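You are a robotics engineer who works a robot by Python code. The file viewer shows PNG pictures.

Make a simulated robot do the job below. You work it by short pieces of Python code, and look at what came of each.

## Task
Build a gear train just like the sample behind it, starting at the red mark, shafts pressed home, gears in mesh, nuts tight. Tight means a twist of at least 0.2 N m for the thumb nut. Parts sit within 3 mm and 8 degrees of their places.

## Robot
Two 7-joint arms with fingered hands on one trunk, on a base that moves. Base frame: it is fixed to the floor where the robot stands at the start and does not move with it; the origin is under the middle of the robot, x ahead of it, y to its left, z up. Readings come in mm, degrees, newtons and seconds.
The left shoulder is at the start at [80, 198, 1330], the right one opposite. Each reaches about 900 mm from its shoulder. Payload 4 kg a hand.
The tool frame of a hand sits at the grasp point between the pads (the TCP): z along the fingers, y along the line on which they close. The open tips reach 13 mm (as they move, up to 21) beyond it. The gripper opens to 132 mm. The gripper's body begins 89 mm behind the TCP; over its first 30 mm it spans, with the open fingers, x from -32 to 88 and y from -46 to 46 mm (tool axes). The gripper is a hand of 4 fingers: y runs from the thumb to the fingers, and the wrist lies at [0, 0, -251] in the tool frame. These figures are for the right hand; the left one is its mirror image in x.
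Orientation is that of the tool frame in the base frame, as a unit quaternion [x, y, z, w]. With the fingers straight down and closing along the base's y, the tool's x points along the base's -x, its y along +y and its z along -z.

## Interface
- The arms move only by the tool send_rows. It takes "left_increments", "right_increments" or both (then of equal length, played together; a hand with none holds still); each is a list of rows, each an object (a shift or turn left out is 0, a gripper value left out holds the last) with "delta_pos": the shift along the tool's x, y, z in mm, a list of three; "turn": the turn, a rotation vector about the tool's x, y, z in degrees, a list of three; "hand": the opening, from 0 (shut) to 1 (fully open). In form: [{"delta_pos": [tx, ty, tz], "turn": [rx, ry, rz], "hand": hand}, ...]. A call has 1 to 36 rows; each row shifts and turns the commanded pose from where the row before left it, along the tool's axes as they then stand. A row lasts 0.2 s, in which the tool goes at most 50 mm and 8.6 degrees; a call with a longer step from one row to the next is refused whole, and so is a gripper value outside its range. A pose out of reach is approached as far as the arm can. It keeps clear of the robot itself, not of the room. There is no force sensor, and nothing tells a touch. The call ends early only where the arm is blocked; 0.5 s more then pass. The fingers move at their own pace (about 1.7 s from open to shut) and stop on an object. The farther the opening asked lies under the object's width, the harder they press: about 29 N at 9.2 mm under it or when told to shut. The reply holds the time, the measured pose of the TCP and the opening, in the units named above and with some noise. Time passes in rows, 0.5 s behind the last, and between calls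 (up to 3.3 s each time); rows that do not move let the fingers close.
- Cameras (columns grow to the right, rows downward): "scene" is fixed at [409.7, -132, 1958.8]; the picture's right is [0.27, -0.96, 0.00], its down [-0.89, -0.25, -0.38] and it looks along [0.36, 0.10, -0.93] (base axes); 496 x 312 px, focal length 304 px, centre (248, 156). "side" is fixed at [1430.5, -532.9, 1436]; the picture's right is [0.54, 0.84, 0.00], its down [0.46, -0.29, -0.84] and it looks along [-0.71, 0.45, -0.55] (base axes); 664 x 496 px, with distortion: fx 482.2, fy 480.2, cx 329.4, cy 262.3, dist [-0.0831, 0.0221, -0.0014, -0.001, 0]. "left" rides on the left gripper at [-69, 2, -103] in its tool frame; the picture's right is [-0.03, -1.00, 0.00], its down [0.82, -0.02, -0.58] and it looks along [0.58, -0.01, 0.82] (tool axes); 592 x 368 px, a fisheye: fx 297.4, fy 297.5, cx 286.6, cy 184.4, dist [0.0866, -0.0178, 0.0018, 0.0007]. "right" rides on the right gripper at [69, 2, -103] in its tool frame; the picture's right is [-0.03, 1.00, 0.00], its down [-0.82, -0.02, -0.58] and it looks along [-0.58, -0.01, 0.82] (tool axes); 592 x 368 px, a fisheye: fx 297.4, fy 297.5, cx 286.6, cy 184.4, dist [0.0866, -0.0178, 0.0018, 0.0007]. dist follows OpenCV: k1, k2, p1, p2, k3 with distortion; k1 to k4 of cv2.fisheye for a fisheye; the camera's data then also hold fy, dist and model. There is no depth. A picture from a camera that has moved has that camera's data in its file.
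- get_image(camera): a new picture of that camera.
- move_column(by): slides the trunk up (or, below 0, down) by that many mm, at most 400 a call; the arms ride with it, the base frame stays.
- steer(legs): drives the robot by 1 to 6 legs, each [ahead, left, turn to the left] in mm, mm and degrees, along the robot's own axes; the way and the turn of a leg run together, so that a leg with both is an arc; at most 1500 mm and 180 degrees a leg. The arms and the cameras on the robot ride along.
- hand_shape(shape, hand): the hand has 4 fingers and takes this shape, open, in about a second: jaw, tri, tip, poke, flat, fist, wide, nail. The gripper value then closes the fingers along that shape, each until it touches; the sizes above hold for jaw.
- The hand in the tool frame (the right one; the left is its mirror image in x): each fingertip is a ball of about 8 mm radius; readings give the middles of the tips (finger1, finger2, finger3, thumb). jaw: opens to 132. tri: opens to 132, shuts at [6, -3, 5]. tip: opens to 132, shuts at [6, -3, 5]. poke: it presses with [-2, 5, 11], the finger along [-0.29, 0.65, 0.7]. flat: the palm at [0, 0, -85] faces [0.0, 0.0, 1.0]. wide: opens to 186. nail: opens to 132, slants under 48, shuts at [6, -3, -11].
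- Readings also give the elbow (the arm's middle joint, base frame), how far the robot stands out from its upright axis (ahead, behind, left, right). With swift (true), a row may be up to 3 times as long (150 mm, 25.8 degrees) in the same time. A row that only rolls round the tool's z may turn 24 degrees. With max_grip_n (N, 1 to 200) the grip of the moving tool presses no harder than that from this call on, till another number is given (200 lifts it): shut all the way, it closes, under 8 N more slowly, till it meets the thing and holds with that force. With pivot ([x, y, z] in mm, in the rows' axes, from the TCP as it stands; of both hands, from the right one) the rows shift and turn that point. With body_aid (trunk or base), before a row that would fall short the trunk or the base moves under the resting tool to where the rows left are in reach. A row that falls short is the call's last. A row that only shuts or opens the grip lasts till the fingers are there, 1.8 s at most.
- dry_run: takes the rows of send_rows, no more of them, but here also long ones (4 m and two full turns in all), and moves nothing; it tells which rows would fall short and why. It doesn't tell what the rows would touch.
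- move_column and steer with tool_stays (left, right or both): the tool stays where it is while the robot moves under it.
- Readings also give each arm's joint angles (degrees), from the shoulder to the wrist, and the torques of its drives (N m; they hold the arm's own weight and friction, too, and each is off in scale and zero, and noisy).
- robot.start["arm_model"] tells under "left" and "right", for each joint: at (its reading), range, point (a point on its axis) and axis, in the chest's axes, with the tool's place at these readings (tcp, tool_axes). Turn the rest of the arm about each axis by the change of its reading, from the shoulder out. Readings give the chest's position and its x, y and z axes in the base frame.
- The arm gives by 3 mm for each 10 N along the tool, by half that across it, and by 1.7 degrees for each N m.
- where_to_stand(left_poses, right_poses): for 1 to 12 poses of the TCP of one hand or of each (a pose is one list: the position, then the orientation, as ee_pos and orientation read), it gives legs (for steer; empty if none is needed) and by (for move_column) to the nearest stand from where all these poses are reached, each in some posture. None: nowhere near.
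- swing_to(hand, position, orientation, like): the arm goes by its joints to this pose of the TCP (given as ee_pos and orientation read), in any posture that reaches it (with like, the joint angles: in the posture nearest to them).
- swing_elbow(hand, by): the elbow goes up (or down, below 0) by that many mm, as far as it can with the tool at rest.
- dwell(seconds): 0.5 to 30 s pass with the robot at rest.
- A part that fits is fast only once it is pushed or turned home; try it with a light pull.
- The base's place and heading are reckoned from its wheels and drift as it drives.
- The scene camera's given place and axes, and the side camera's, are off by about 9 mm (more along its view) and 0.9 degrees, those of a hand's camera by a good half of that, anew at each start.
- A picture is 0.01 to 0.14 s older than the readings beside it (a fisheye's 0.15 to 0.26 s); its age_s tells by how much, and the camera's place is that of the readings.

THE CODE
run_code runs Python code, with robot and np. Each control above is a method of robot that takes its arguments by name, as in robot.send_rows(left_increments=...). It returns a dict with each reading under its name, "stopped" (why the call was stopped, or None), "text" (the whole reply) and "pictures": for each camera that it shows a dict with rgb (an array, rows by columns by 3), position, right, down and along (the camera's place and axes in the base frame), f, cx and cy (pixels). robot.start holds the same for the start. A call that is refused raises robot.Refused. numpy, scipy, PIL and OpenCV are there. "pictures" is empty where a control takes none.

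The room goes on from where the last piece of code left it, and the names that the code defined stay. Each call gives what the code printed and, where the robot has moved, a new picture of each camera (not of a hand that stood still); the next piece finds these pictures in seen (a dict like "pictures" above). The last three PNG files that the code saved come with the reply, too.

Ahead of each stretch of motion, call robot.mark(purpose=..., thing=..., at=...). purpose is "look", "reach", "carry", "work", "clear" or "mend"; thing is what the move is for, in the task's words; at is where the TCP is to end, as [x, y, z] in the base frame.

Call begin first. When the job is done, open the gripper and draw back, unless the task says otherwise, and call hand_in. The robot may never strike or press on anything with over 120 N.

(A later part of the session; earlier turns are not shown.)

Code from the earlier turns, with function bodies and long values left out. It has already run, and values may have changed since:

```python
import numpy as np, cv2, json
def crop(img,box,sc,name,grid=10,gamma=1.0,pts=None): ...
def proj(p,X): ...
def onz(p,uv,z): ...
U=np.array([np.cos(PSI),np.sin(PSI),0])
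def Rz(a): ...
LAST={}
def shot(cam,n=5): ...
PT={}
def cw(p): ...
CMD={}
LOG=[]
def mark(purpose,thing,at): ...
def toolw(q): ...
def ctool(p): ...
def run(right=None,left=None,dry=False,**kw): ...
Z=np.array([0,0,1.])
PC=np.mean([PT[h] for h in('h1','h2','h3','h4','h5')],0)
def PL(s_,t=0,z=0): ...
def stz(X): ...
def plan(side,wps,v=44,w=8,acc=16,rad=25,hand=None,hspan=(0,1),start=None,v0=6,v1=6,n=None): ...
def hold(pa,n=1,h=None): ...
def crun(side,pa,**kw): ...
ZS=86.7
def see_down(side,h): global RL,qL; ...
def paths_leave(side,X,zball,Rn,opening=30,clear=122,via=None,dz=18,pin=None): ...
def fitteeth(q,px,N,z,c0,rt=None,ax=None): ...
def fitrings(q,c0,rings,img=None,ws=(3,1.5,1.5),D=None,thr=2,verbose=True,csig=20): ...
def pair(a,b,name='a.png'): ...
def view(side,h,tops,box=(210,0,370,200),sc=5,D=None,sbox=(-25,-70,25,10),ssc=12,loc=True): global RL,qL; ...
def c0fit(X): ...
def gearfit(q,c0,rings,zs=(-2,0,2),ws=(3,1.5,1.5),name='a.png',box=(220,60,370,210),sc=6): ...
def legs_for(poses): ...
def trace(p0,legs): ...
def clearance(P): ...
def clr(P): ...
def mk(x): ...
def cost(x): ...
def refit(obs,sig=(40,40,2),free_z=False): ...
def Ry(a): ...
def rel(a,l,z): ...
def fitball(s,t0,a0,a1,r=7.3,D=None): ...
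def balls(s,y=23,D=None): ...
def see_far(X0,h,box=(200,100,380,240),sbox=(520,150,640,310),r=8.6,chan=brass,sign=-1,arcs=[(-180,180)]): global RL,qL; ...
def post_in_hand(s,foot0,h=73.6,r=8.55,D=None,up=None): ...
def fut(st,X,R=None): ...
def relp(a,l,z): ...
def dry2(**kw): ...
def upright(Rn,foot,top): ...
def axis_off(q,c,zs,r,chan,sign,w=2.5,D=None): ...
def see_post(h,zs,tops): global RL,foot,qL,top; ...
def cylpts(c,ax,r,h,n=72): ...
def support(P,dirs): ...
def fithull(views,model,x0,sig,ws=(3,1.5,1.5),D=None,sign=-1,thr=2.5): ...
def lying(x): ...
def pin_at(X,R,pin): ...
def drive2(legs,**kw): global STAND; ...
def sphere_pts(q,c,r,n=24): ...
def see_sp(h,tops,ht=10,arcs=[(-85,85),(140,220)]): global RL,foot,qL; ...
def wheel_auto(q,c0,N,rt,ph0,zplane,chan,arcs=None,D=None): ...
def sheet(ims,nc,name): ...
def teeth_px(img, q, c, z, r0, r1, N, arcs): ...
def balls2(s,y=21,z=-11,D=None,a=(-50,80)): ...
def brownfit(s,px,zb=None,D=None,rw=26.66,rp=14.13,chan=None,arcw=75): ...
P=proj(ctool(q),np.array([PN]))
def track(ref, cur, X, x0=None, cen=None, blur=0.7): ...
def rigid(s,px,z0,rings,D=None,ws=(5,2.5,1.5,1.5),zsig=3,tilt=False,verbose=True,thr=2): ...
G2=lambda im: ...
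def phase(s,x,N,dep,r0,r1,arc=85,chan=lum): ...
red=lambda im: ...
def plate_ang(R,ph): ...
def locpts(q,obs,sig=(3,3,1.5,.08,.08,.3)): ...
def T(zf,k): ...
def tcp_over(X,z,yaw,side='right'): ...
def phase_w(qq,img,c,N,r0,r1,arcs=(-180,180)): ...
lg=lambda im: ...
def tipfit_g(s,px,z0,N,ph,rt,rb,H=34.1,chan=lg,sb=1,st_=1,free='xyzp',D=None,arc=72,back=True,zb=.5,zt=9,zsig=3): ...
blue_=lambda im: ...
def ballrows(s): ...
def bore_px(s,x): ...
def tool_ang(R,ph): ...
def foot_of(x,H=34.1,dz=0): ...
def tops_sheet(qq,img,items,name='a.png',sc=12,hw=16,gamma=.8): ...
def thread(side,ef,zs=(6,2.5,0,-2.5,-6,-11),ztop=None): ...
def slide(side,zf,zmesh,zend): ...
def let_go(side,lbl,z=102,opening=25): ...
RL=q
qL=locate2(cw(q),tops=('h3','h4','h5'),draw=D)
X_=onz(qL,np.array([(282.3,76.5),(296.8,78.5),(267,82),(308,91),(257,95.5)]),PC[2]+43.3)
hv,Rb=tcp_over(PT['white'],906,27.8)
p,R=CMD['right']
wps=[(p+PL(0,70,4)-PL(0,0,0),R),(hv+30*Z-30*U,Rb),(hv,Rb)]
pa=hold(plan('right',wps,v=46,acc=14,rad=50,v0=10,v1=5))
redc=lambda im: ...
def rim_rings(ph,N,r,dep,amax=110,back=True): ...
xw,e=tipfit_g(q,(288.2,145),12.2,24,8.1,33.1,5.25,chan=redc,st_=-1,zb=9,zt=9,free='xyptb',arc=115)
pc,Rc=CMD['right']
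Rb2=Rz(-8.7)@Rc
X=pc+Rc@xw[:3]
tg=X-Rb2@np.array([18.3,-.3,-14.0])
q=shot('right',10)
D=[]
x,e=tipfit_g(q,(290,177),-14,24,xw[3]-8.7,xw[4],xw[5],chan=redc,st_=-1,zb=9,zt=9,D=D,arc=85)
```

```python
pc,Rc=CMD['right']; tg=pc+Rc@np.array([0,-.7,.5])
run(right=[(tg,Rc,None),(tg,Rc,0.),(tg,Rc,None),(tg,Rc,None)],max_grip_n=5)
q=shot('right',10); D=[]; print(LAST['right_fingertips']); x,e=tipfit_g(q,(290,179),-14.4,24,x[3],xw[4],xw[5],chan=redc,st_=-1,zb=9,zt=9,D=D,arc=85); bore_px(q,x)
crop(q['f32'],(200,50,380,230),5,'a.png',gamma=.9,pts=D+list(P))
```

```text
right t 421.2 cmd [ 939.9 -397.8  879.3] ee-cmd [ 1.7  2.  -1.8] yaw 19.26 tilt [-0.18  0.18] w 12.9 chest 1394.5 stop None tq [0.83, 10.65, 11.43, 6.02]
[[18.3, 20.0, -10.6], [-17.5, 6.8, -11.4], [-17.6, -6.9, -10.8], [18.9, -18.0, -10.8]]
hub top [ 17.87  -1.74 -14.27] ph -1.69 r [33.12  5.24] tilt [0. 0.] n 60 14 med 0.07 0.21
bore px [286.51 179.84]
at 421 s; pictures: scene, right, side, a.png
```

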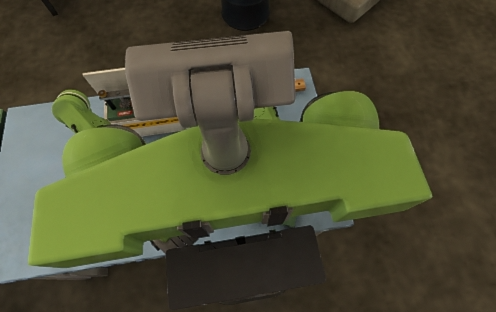

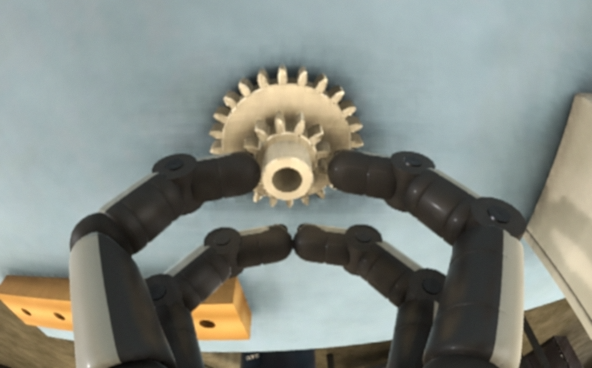

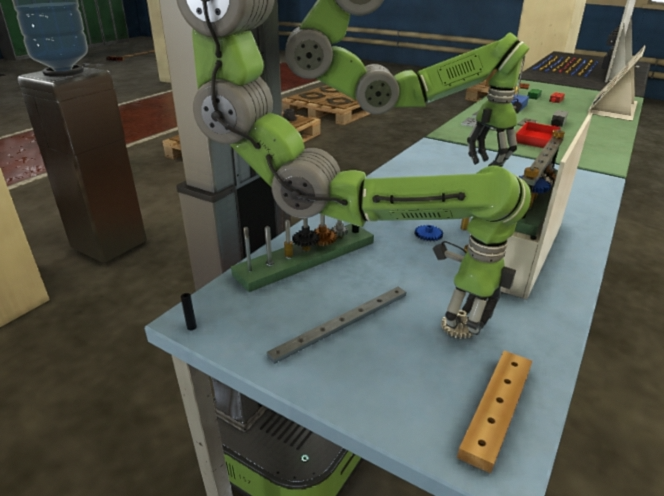

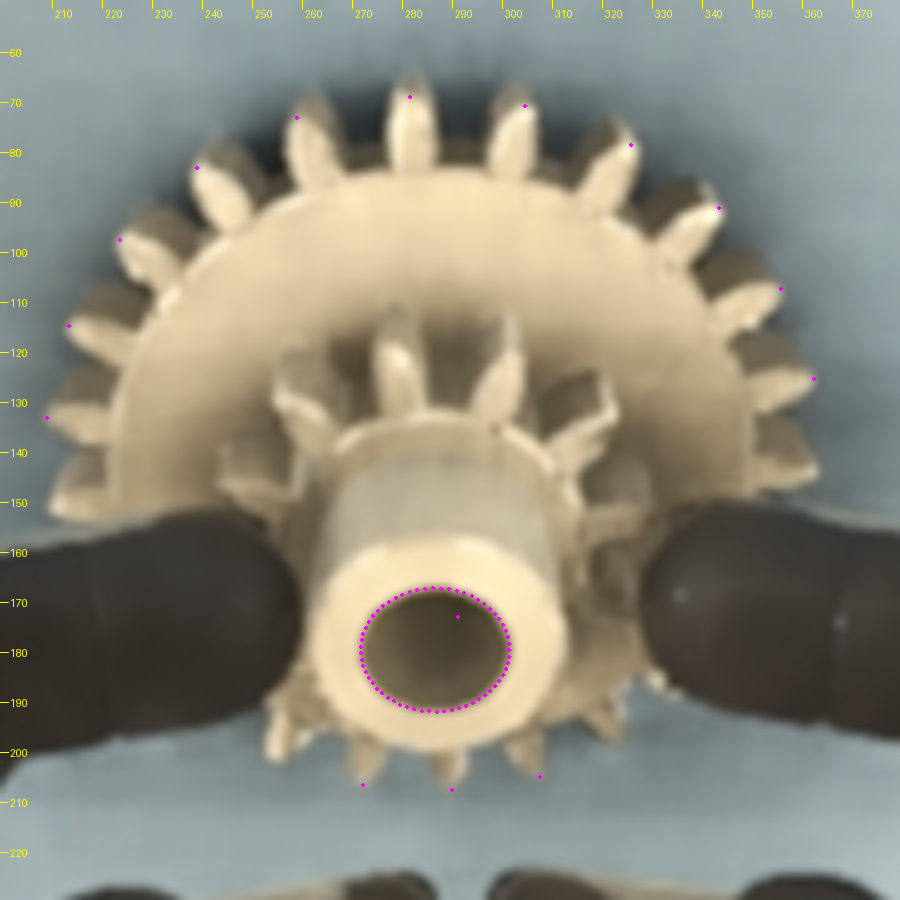

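```python
pc,Rc=CMD['right']; tg=pc+Rc@np.array([0,-.8,-1.5])
mark('mend','white gear',tg)
run(right=[(pc,Rc,24/132),(tg,Rc,None),(tg,Rc,None)])
q=shot('right',10); D=[]; print(LAST['right_fingertips']); x,e=tipfit_g(q,(289,177),-13,24,x[3],xw[4],xw[5],chan=redc,st_=-1,zb=9,zt=9,D=D,arc=85); bore_px(q,x)
crop(q['f32'],(200,50,380,230),5,'a.png',gamma=.9,pts=D+list(P))
```

```text
right t 423.9 cmd [ 939.8 -398.6  880.8] ee-cmd [ 2.3  0.8 -2.1] yaw 19.26 tilt [-0.04  0.25] w 25.1 chest 1394.5 stop None tq [0.58, 11.33, 11.77, 6.36]
[[18.2, 21.6, -10.2], [-18.3, 19.8, -10.3], [-17.6, -19.8, -10.3], [18.0, -21.2, -10.4]]
hub top [ 16.41   0.83 -13.62] ph -7.28 r [33.12  5.24] tilt [ 0. -0.] n 60 14 med 0.07 0.23
bore px [293.77 182.05]
at 424 s; pictures: scene, right, side, a.png
```

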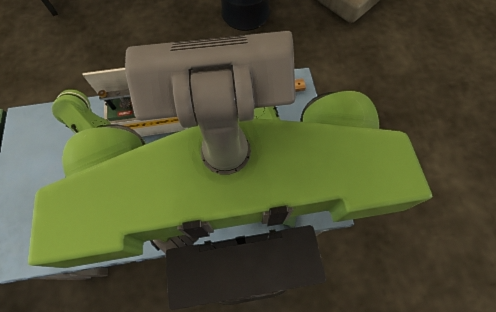

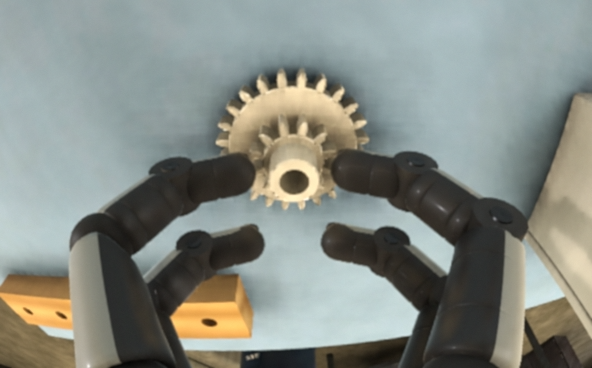

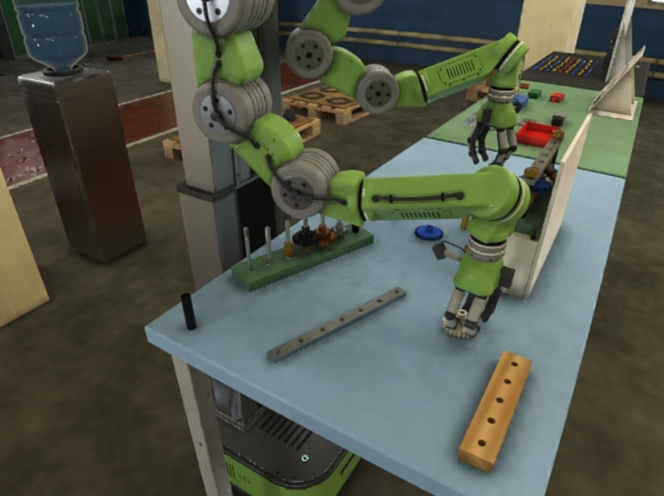

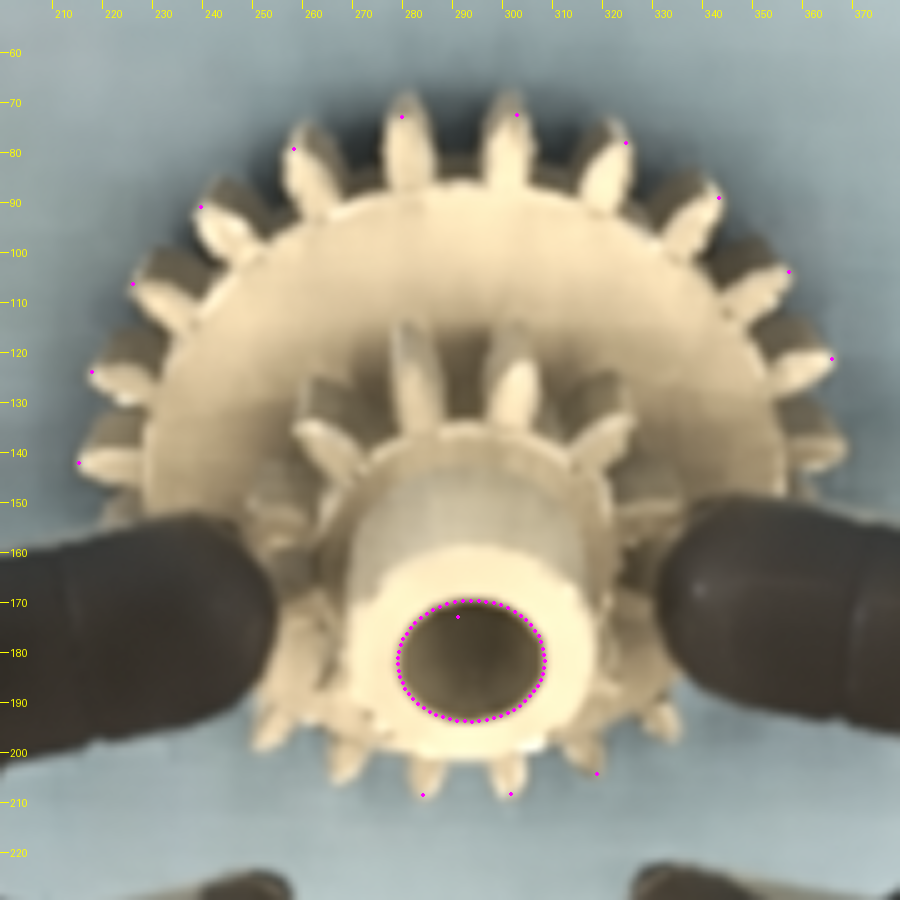

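```python
pc,Rc=CMD['right']; tg=pc+Rc@np.array([-.95,1.0,-1.2])
run(right=[(pc+Rc@np.array([0,0,-1.2]),Rc,None),(tg,Rc,None),(tg,Rc,None)])
q=shot('right',10); D=[]; print(LAST['right_fingertips']); x,e=tipfit_g(q,(290,178),-12.5,24,x[3],xw[4],xw[5],chan=redc,st_=-1,zb=9,zt=9,D=D,arc=85); bore_px(q,x)
crop(q['f32'],(200,50,380,230),5,'a.png',gamma=.9,pts=D+list(P))
```

```text
right t 425.0 cmd [ 940.9 -397.8  882. ] ee-cmd [ 1.4 -0.   0.5] yaw 19.26 tilt [-0.04  0.25] w 25.1 chest 1394.5 stop None tq [0.41, 11.15, 11.72, 6.52]
[[18.2, 21.6, -10.2], [-18.3, 19.8, -10.3], [-17.6, -19.8, -10.3], [18.7, -21.4, -11.2]]
hub top [ 16.27   0.83 -13.84] ph -5.66 r [33.12  5.24] tilt [0. 0.] n 60 13 med 0.1 1.18
bore px [293.8  182.74]
at 425 s; pictures: scene, side, a.png
```

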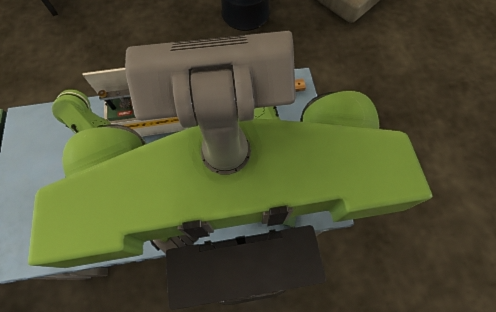

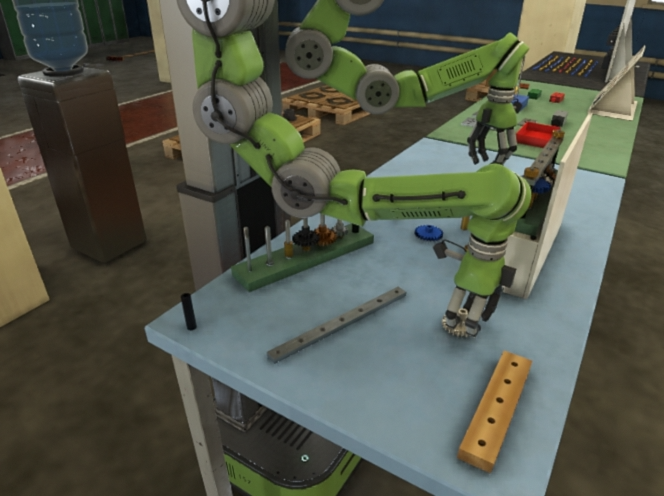

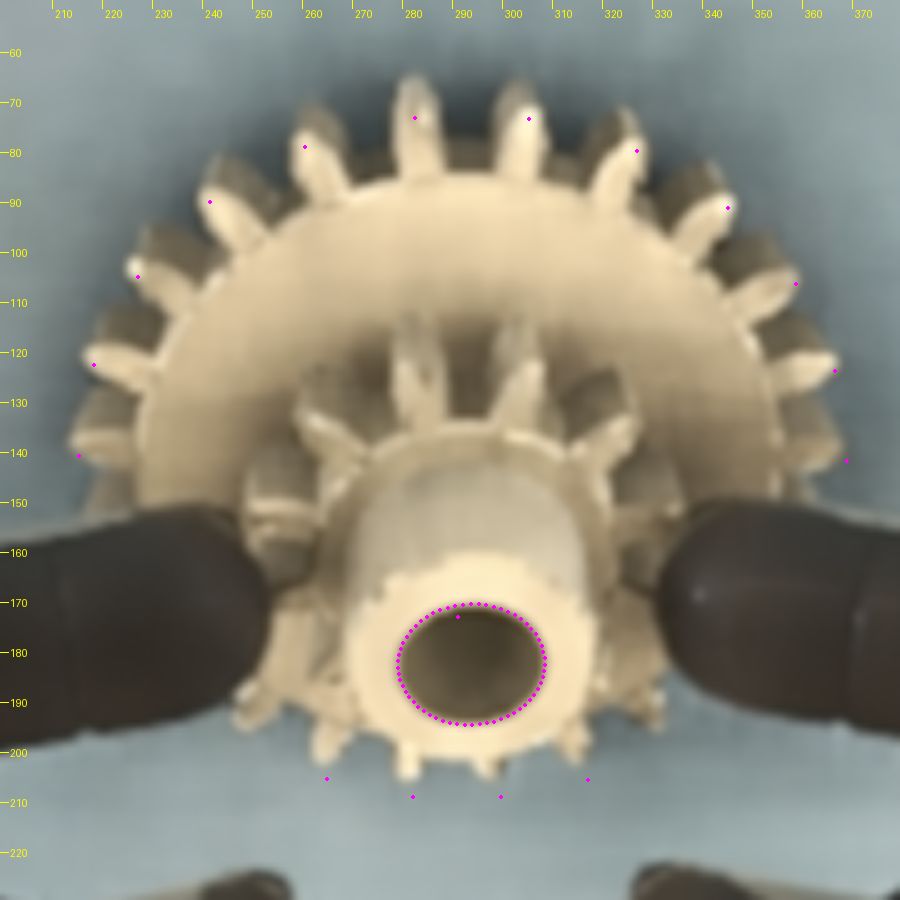

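```python
pc,Rc=CMD['right']; tg=pc+1.5*Z
run(right=[(pc,Rc,32/132),(tg,Rc,None),(tg,Rc,None)])
q=shot('right',10); D=[]; print(LAST['right_fingertips']); x,e=tipfit_g(q,(293,176),-10,24,x[3],xw[4],xw[5],chan=redc,st_=-1,zb=9,zt=9,D=D,arc=100); bore_px(q,x)
crop(q['f32'],(200,50,380,230),5,'a.png',gamma=.9,pts=D+list(P))
for r_ in (27.1,): xx,e=rigid(q,proj(ctool(q),x[:3])[0],x[2],[(xw[5],0,[(-180,180)],1,redc),rim_rings(x[3],24,r_,24.5,amax=95,back=False)])
```

```text
right t 426.5 cmd [ 940.9 -397.8  883.5] ee-cmd [ 0.6  0.7 -1.3] yaw 19.26 tilt [-0.04  0.25] w 30.7 chest 1394.5 stop None tq [0.65, 11.62, 11.42, 6.1]
[[17.9, 21.8, -11.9], [-17.8, 24.0, -9.6], [-19.1, -24.0, -8.9], [19.0, -22.1, -11.9]]
hub top [ 14.28  -1.54 -10.55] ph -3.94 r [33.12  5.24] tilt [-0.  0.] n 60 16 med 0.13 0.73
bore px [287.22 182.25]
hub top in tool [ 15.51  -1.45 -12.17] tilt [-0.  0.] n [90, 38] med [0.22, 0.5]
at 426 s; pictures: scene, right, side, a.png
```

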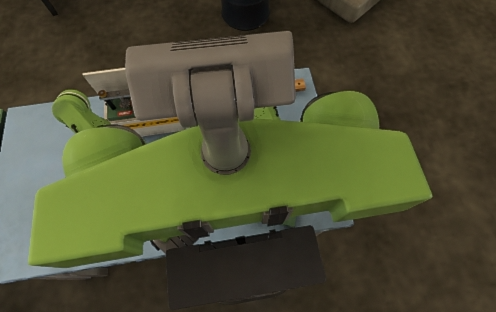

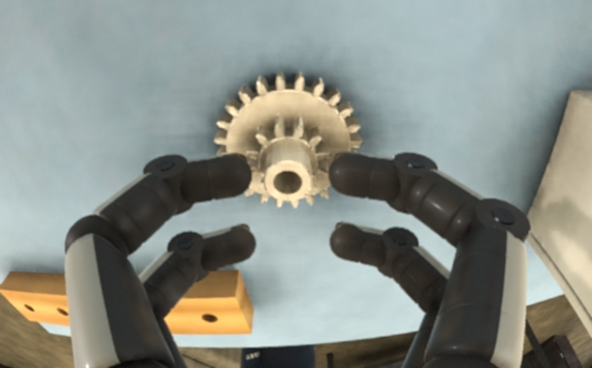

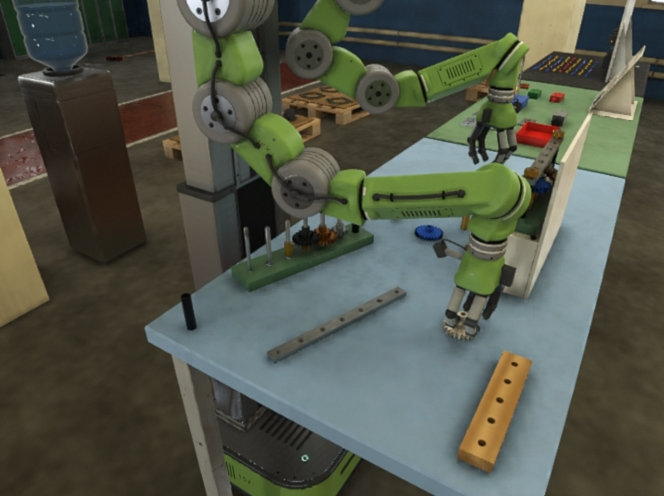

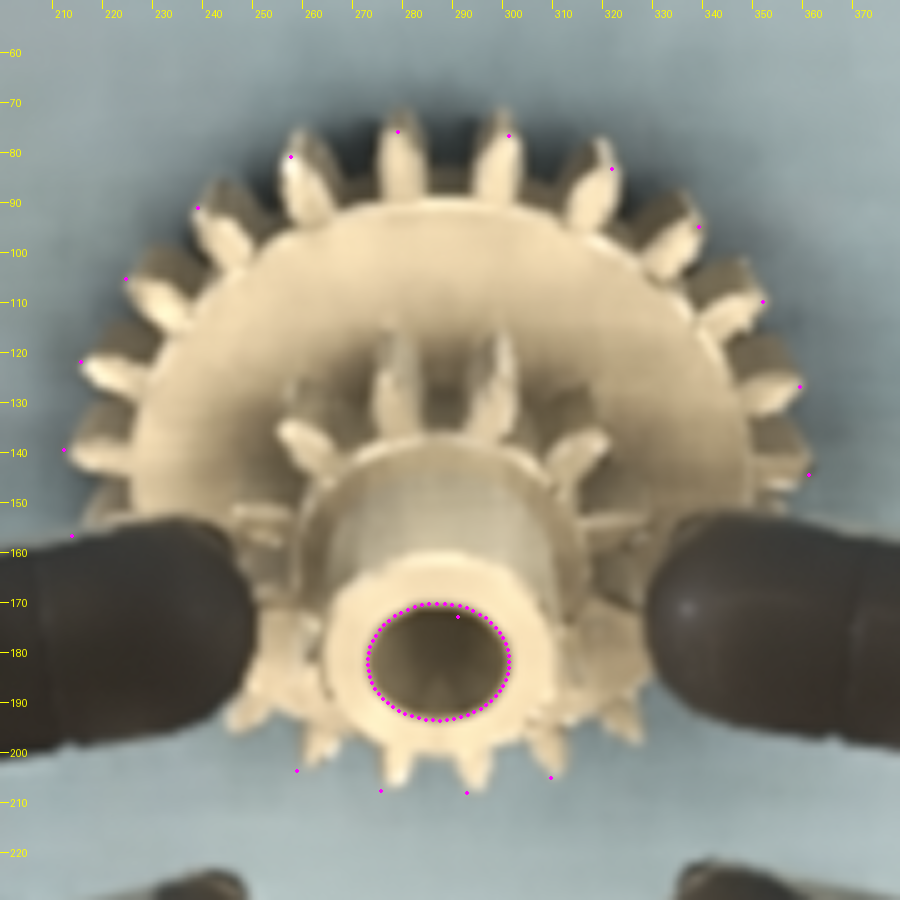

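```python
D=[]; x,e=tipfit_g(q,(287.2,182.2),-10,24,-5,xw[4],xw[5],chan=redc,st_=-1,zb=9,zt=9,D=D,arc=100,free='xyzpuv')
x,e=tipfit_g(q,(287.2,182.2),x[2],24,-5,xw[4],xw[5],chan=redc,st_=-1,zb=9,zt=9,D=D,arc=100,free='xyzuv')
s=shot('side',10); c=proj(cw(s),CMD['right'][0])[0]
pair(crop(q['f32'],(170,50,410,280),4,None,gamma=.6),crop(s['f32'],(c[0]-40,c[1]-35,c[0]+30,c[1]+30),12,None,gamma=.8))
for k_,c_,r_ in LOG[-5:]: print(r_['t'],r_['right_fingertips'])
```

```text
hub top [ 14.2   -1.56 -10.45] ph -5.2 r [33.12  5.24] tilt [-1.4  1. ] n 60 17 med 0.08 0.26
hub top [ 14.18  -1.56 -10.43] ph -5.0 r [33.12  5.24] tilt [-1.3  0.9] n 60 17 med 0.08 0.25
419.7 [[17.9, 21.0, -11.4], [-17.9, 19.5, -10.5], [-18.0, -20.8, -10.4], [19.0, -19.5, -10.9]]
421.2 [[18.3, 20.0, -10.6], [-17.5, 6.8, -11.4], [-17.6, -6.9, -10.8], [18.9, -18.0, -10.8]]
423.9 [[18.2, 21.6, -10.2], [-18.3, 19.8, -10.3], [-17.6, -19.8, -10.3], [18.0, -21.2, -10.4]]
425.0 [[18.2, 21.6, -10.2], [-18.3, 19.8, -10.3], [-17.6, -19.8, -10.3], [18.7, -21.4, -11.2]]
426.5 [[17.9, 21.8, -11.9], [-17.8, 24.0, -9.6], [-19.1, -24.0, -8.9], [19.0, -22.1, -11.9]]
at 426 s; pictures: a.png
```

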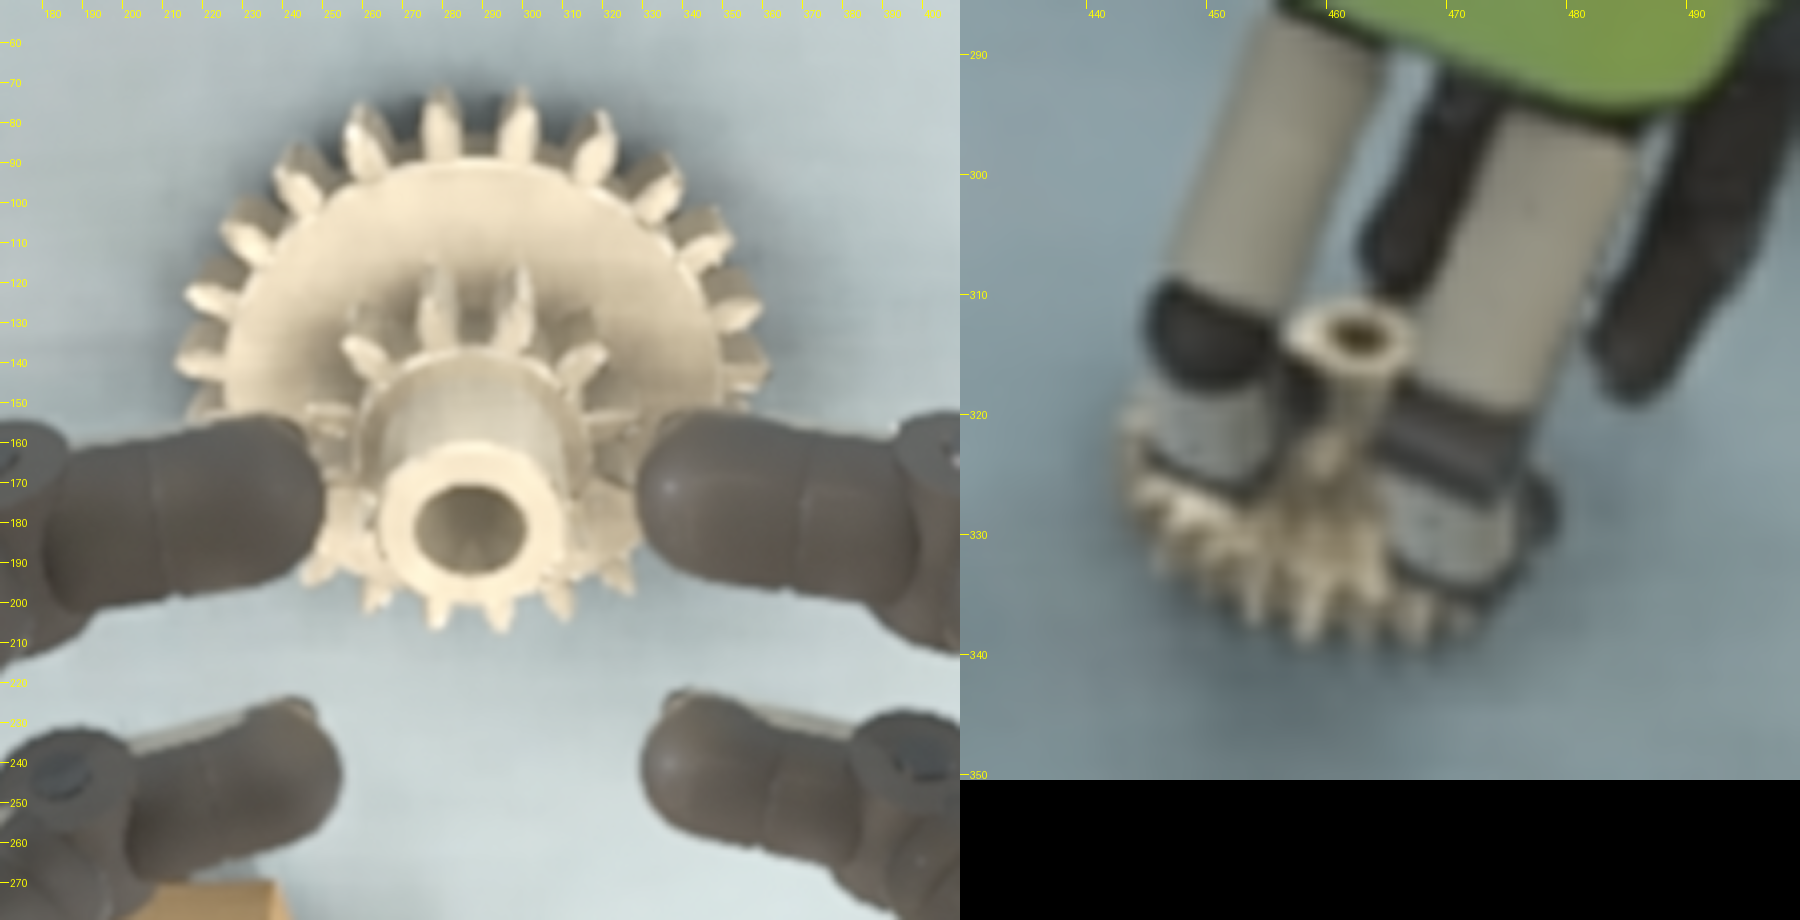

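```python
pc,Rc=CMD['right']; tg=pc+Rc@np.array([-2.9,-1.2,0])
run(right=[(pc+.5*(tg-pc),Rc,None),(tg,Rc,None),(tg,Rc,20.5/132),(tg,Rc,None),(tg,Rc,None)],max_grip_n=8)
q=shot('right',10); D=[]; print(LAST['right_fingertips']); x,e=tipfit_g(q,(290,174),-10.3,24,-5,xw[4],xw[5],chan=redc,st_=-1,zb=9,zt=9,D=D,arc=85); bore_px(q,x)
crop(q['f32'],(200,50,380,230),5,'a.png',gamma=.9,pts=D+list(P))
```

```text
right t 428.4 cmd [ 943.6 -399.3  883.5] ee-cmd [ 0.6  1.4 -3.1] yaw 19.26 tilt [-0.18  0.18] w 20.0 chest 1394.5 stop None tq [0.53, 11.18, 11.76, 6.37]
[[18.1, 17.7, -11.2], [-18.3, 18.3, -10.3], [-17.5, -18.0, -11.3], [18.9, -18.5, -11.1]]
hub top [ 17.4   -0.8  -10.13] ph -5.06 r [33.12  5.24] tilt [0. 0.] n 60 15 med 0.08 0.21
bore px [289.04 174.52]
at 428 s; pictures: scene, right, side, a.png
```

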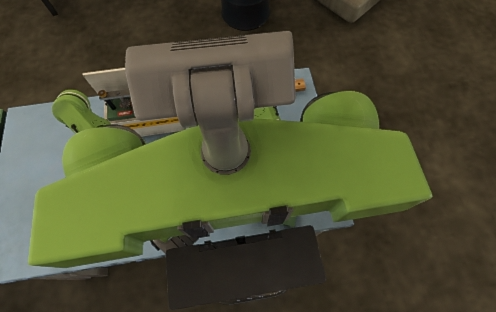

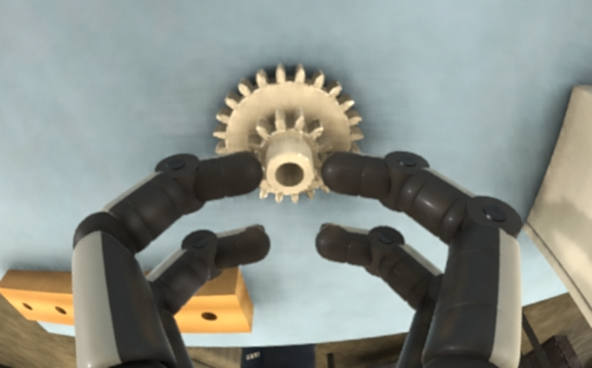

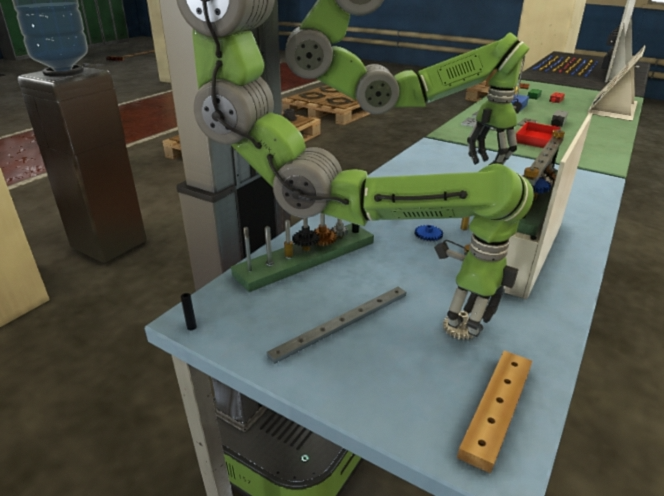

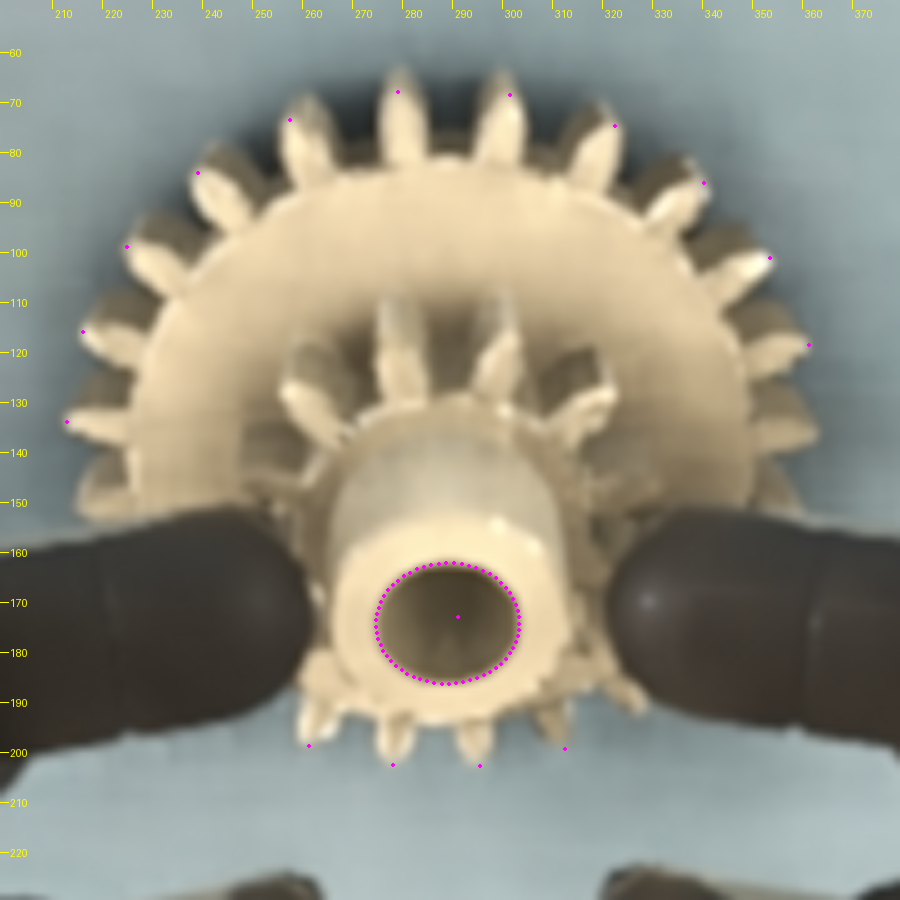

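```python
pc,Rc=CMD['right']; tg=pc+Rc@np.array([0,-.4,2.6])
mark('reach','white gear',tg)
run(right=[(pc+.6*(tg-pc),Rc,None),(tg,Rc,None),(tg,Rc,None),(tg,Rc,None)])
q=shot('right',10); D=[]; print(LAST['right_fingertips']); x,e=tipfit_g(q,(290,178),-12.6,24,-5,xw[4],xw[5],chan=redc,st_=-1,zb=9,zt=9,D=D,arc=85); bore_px(q,x)
crop(q['f32'],(200,50,380,230),5,'a.png',gamma=.9,pts=D+list(P))
```

```text
right t 429.3 cmd [ 943.6 -399.7  880.9] ee-cmd [-0.4  0.8 -2.7] yaw 19.26 tilt [-0.04  0.25] w 20.0 chest 1394.5 stop None tq [0.6, 11.22, 11.63, 6.23]
[[18.1, 17.7, -11.2], [-18.3, 18.3, -10.3], [-17.5, -18.0, -11.3], [18.9, -18.5, -11.1]]
hub top [ 17.14  -0.19 -12.44] ph -5.17 r [33.12  5.24] tilt [0. 0.] n 60 15 med 0.08 0.36
bore px [290.85 178.58]
at 429 s; pictures: scene, side, a.png
```

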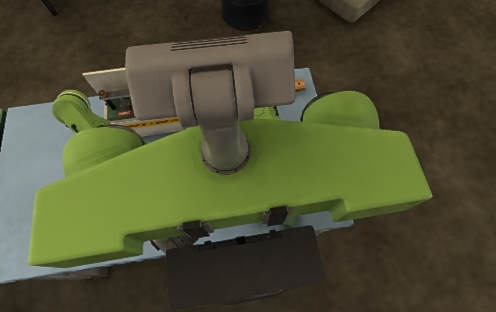

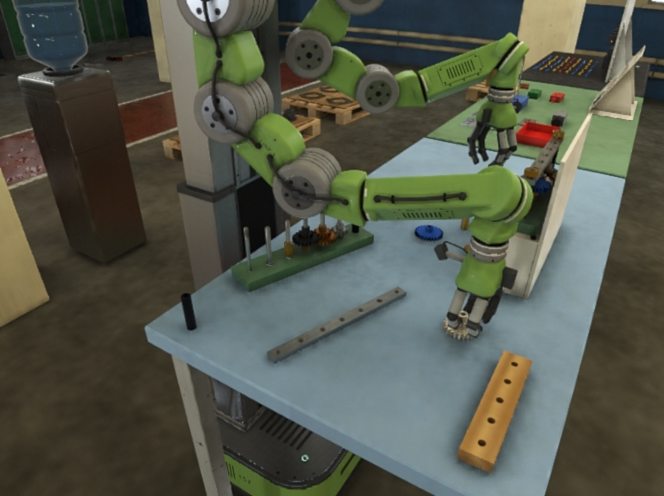

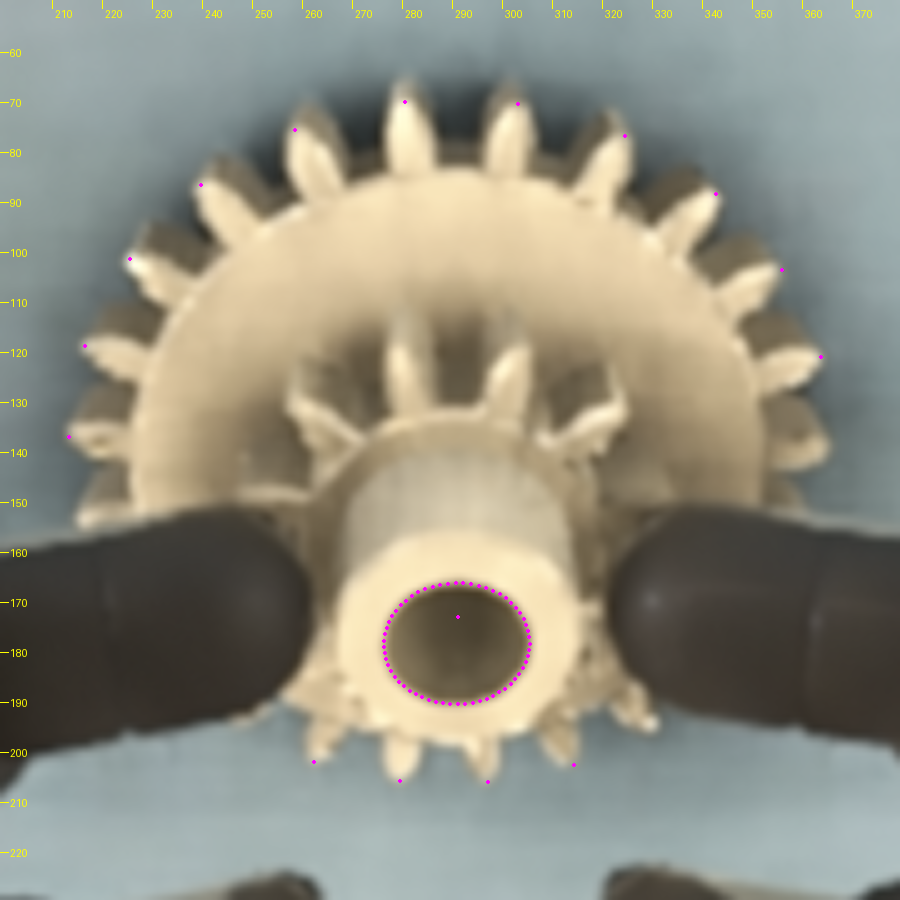

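```python
pc,Rc=CMD['right']; tg=pc+Rc@np.array([-.25,0,0])
run(right=[(tg,Rc,0.),(tg,Rc,None)],max_grip_n=5)
q=shot('right',6); print(LAST['right_fingertips']); x,e=tipfit_g(q,(290,178),-12.6,24,-5,xw[4],xw[5],chan=redc,st_=-1,zb=9,zt=9,arc=85); bore_px(q,x)
t=np.array(LAST['right_fingertips'])
if t[0,1]-t[3,1]<33.5 and 16.6<x[0]<18.0:
    run(right=[(tg,Rc,0.),(tg,Rc,None),(tg,Rc,None)],max_grip_n=12)
q=shot('right',10); D=[]; print(LAST['right_fingertips']); x,e=tipfit_g(q,(290,178),-12.6,24,x[3],xw[4],xw[5],chan=redc,st_=-1,zb=9,zt=9,D=D,arc=85); bore_px(q,x)
crop(q['f32'],(200,50,380,260),5,'a.png',gamma=.9,pts=D+list(P))
```

```text
right t 430.4 cmd [ 943.8 -399.7  880.9] ee-cmd [-0.7  1.  -2.6] yaw 19.26 tilt [-0.18  0.18] w 7.7 chest 1394.5 stop None tq [0.58, 10.97, 11.61, 6.2]
[[17.7, 16.7, -11.2], [-18.1, 7.2, -9.8], [-17.9, -7.2, -9.7], [19.4, -15.3, -10.2]]
hub top [ 17.21   0.25 -12.52] ph -5.97 r [33.12  5.24] tilt [0. 0.] n 60 15 med 0.08 0.19
bore px [292.07 178.52]
right t 431.2 cmd [ 943.8 -399.7  880.9] ee-cmd [ 0.3  1.1 -0.9] yaw 19.26 tilt [-0.04  0.25] w 5.4 chest 1394.5 stop None tq [0.49, 11.44, 11.84, 6.68]
[[16.8, 14.2, -11.2], [-17.7, 6.3, -11.2], [-17.5, -5.5, -12.1], [19.2, -13.2, -11.6]]
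hub top [ 17.24   0.68 -13.09] ph -9.31 r [33.12  5.24] tilt [0. 0.] n 60 16 med 0.08 0.73
bore px [293.3 179.3]
at 431 s; pictures: scene, right, side, a.png
```

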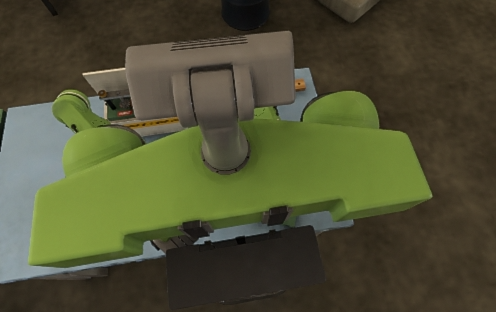

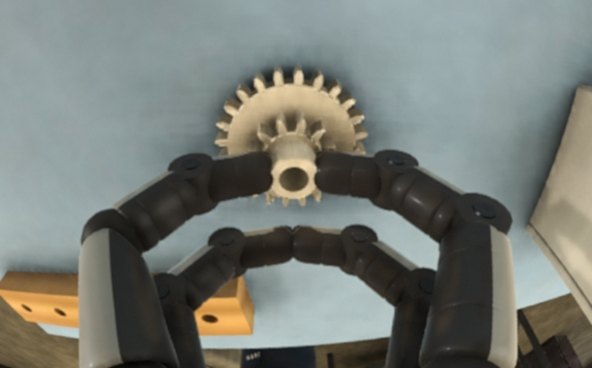

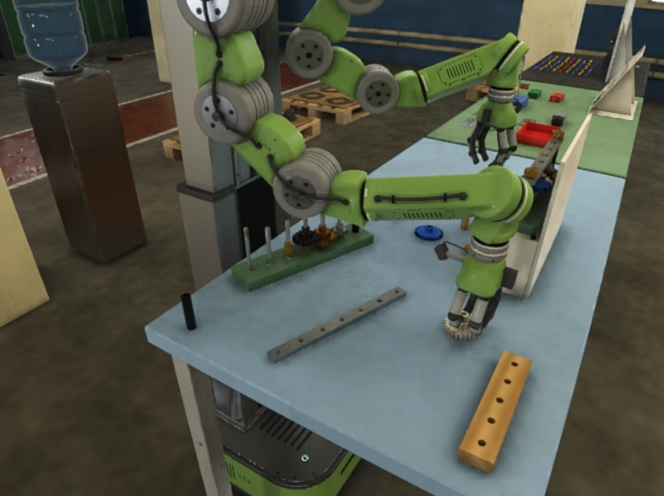

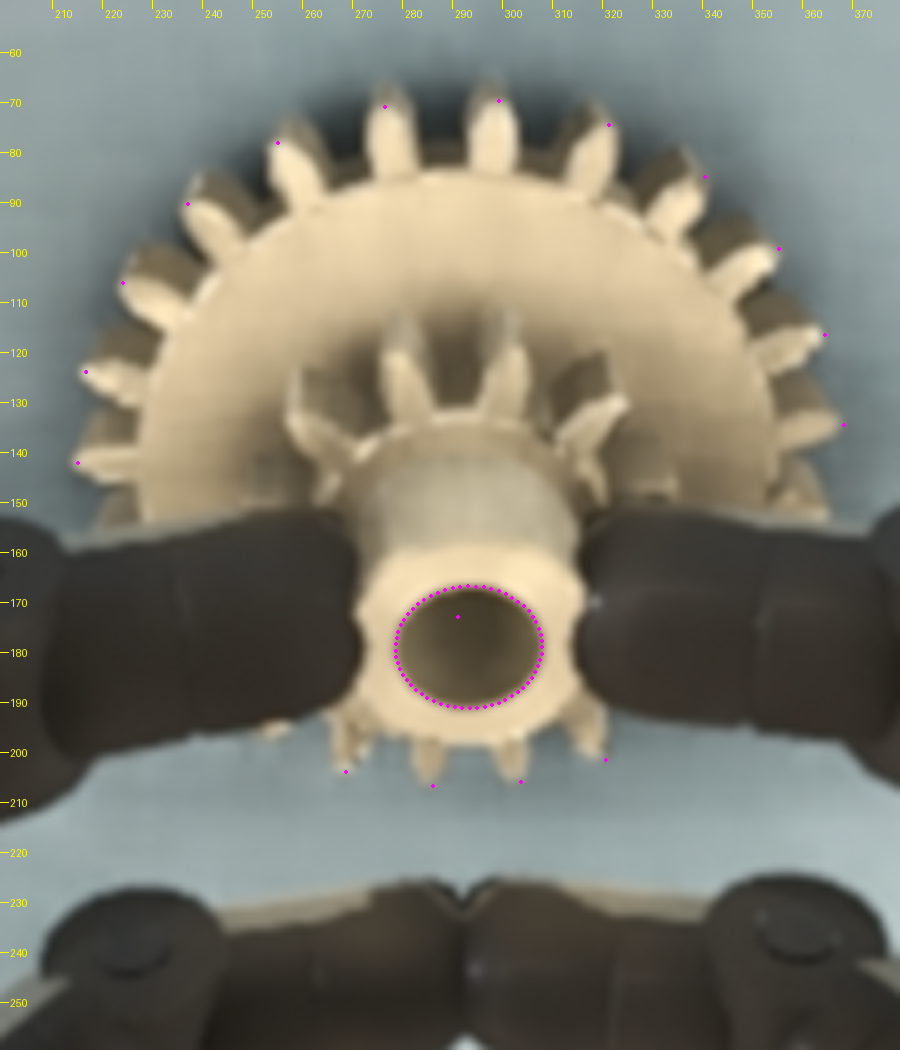

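```python
p,R=CMD['right']
mark('carry','white gear',PL(45,0,55))
run(right=[(p+z*Z,R,None) for z in (2,5,9,13)])
q=shot('right',10); D=[]; print(LAST['right_fingertips']); x,e=tipfit_g(q,(293,179),-13,24,x[3],xw[4],xw[5],chan=redc,st_=-1,zb=9,zt=9,D=D,arc=85,free='xyzpuv'); bore_px(q,x)
crop(q['f32'],(200,50,380,260),5,'a.png',gamma=.9,pts=D+list(P))
for yaw in (23,25,27.8,30,33,-25,-20.2,-15): print(yaw,round((plate_ang(tcp_over(PL(0),0,yaw)[1],x[3])+5.45+7.5)%15-7.5,1))
```

```text
right t 432.3 cmd [ 943.8 -399.7  893.9] ee-cmd [ 1.7  1.4 -1.7] yaw 19.26 tilt [-0.04  0.25] w 5.4 chest 1394.5 stop None tq [0.29, 12.12, 11.75, 6.15]
[[16.8, 14.2, -11.2], [-17.7, 6.3, -11.2], [-17.5, -5.5, -12.1], [19.2, -13.2, -11.6]]
hub top [ 17.09   0.73 -12.81] ph -8.59 r [33.12  5.24] tilt [0.9 0.2] n 60 16 med 0.08 0.24
bore px [293.43 179.22]
23 3.2
25 5.2
27.8 -7.0
30 -4.8
33 -1.8
-25 0.2
-20.2 5.0
-15 -4.8
at 432 s; pictures: scene, right, side, a.png
```

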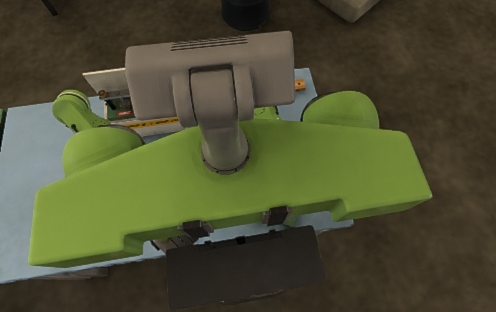

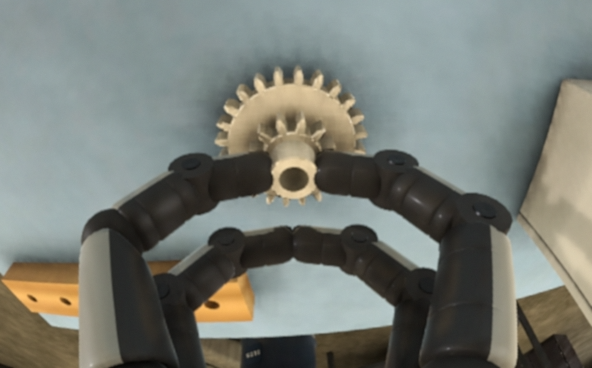

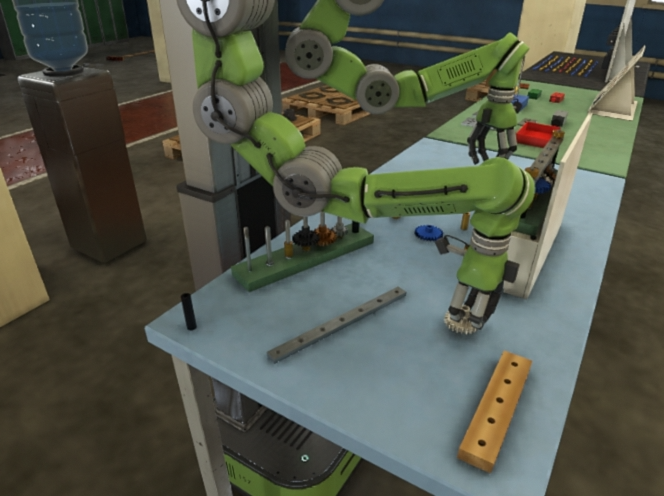

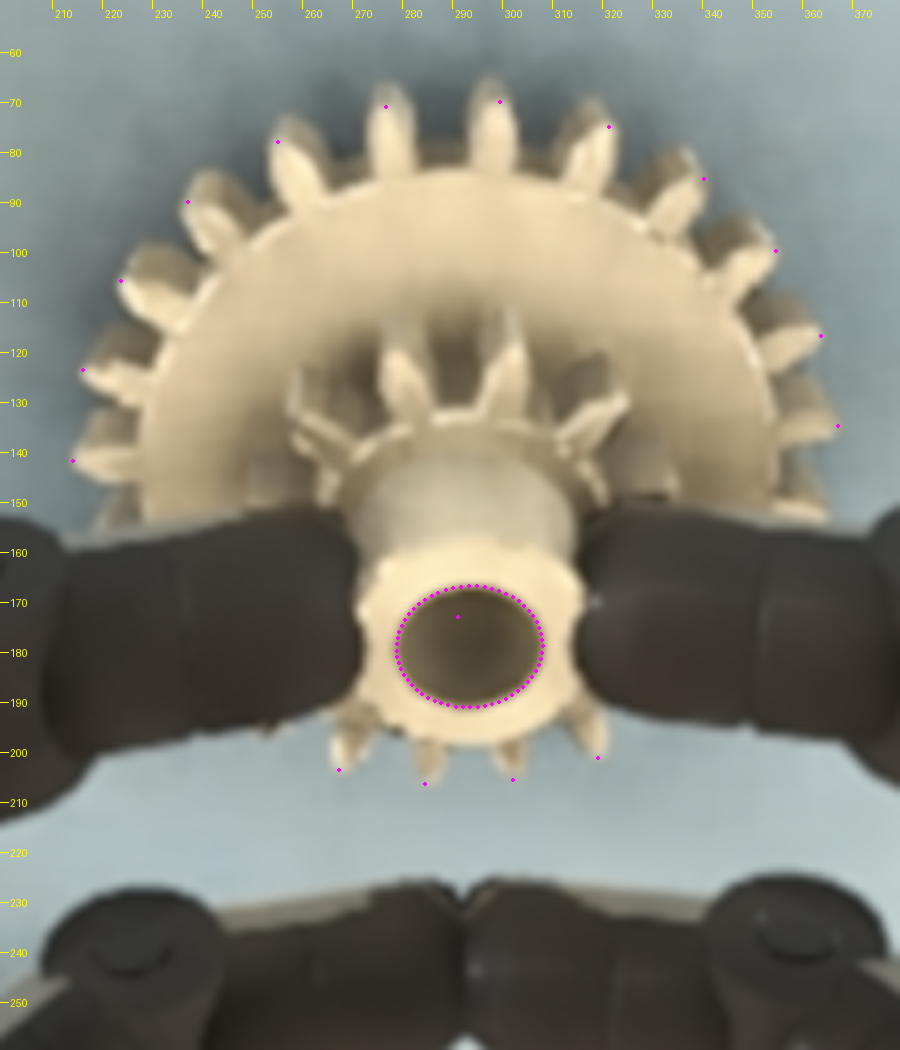

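```python
foot,htop=foot_of(x,dz=-1.5); print(foot,htop)
Rn=tcp_over(PL(0),0,33)[1]; p,R=CMD['right']
hv=PL(45,0,ZS+11)-Rn@foot; h0=stz(hv); print(h0)
mark('carry','white gear',PL(45,0,34)-Rn@foot)
wps=[(p+35*Z-25*U,R,22),(PL(h0[0],110,h0[2]+4),Rn),(PL(h0[0],h0[1]+14,h0[2]+3),Rn),(hv,Rn)]
pa=hold(plan('right',wps,v=42,acc=7,rad=45,v0=5,v1=3)); print(len(pa))
crun('right',pa)
q=shot('right',10); D=[]; x,e=tipfit_g(q,(293,179),-12.8,24,x[3],xw[4],xw[5],chan=redc,st_=-1,zb=9,zt=9,D=D,arc=85,free='xyzpuv'); bore_px(q,x); foot,htop=foot_of(x,dz=-1.5); print(foot)
view('right','h4',('h3','h5'),box=(60,0,480,260),sc=3,D=D)
tops_sheet(qL,RL['f32'],[('sR',100),('h5',ZS),('h3',ZS),('h2',ZS)],name='b.png')
p,R=toolw(qL); print('foot',stz(p+R@foot).round(2))
```

```text
[18.23531522  0.16478201 19.78229983] [ 18.09561324   0.70907127 -14.31306983]
[ 36.27  16.01 117.48]
17
right t 436.6 cmd [ 555.  -385.4  999.4] ee-cmd [ 1.3  1.1 -1.5] yaw 33.00 tilt [-0.07  0.25] w 5.5 chest 1387.4 stop None tq [0.86, -2.38, 5.7, 5.66]
hub top [ 16.96   0.96 -12.38] ph -10.86 r [33.12  5.24] tilt [0.5 0.6] n 60 14 med 0.08 0.24
bore px [294.03 178.85]
[18.3253018   0.63227418 20.21300999]
locate n [38, 45, 4, 28] med [0.11, 0.06, 0.03, 0.1] shift [ 0.95 -0.81 -0.91] [0.15 0.07 0.31] bias [ 0.02  0.23  1.41 -0.24] sig [0.12 0.06 0.22]
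tool [ 36.19  16.51 116.62] yaw 33.25 tilt [-0.01  0.29] [[16.8, 14.2, -11.2], [-17.7, 6.3, -11.2], [-17.5, -5.5, -12.1], [19.2, -13.2, -11.6]]
sR [90.6 49.9]
h5 [197.8  83.4]
h3 [365.6 164.5]
h2 [424.4 195.9]
foot [44.54  0.19 96.4 ]
at 437 s; pictures: scene, right, side, a.png, b.png
```

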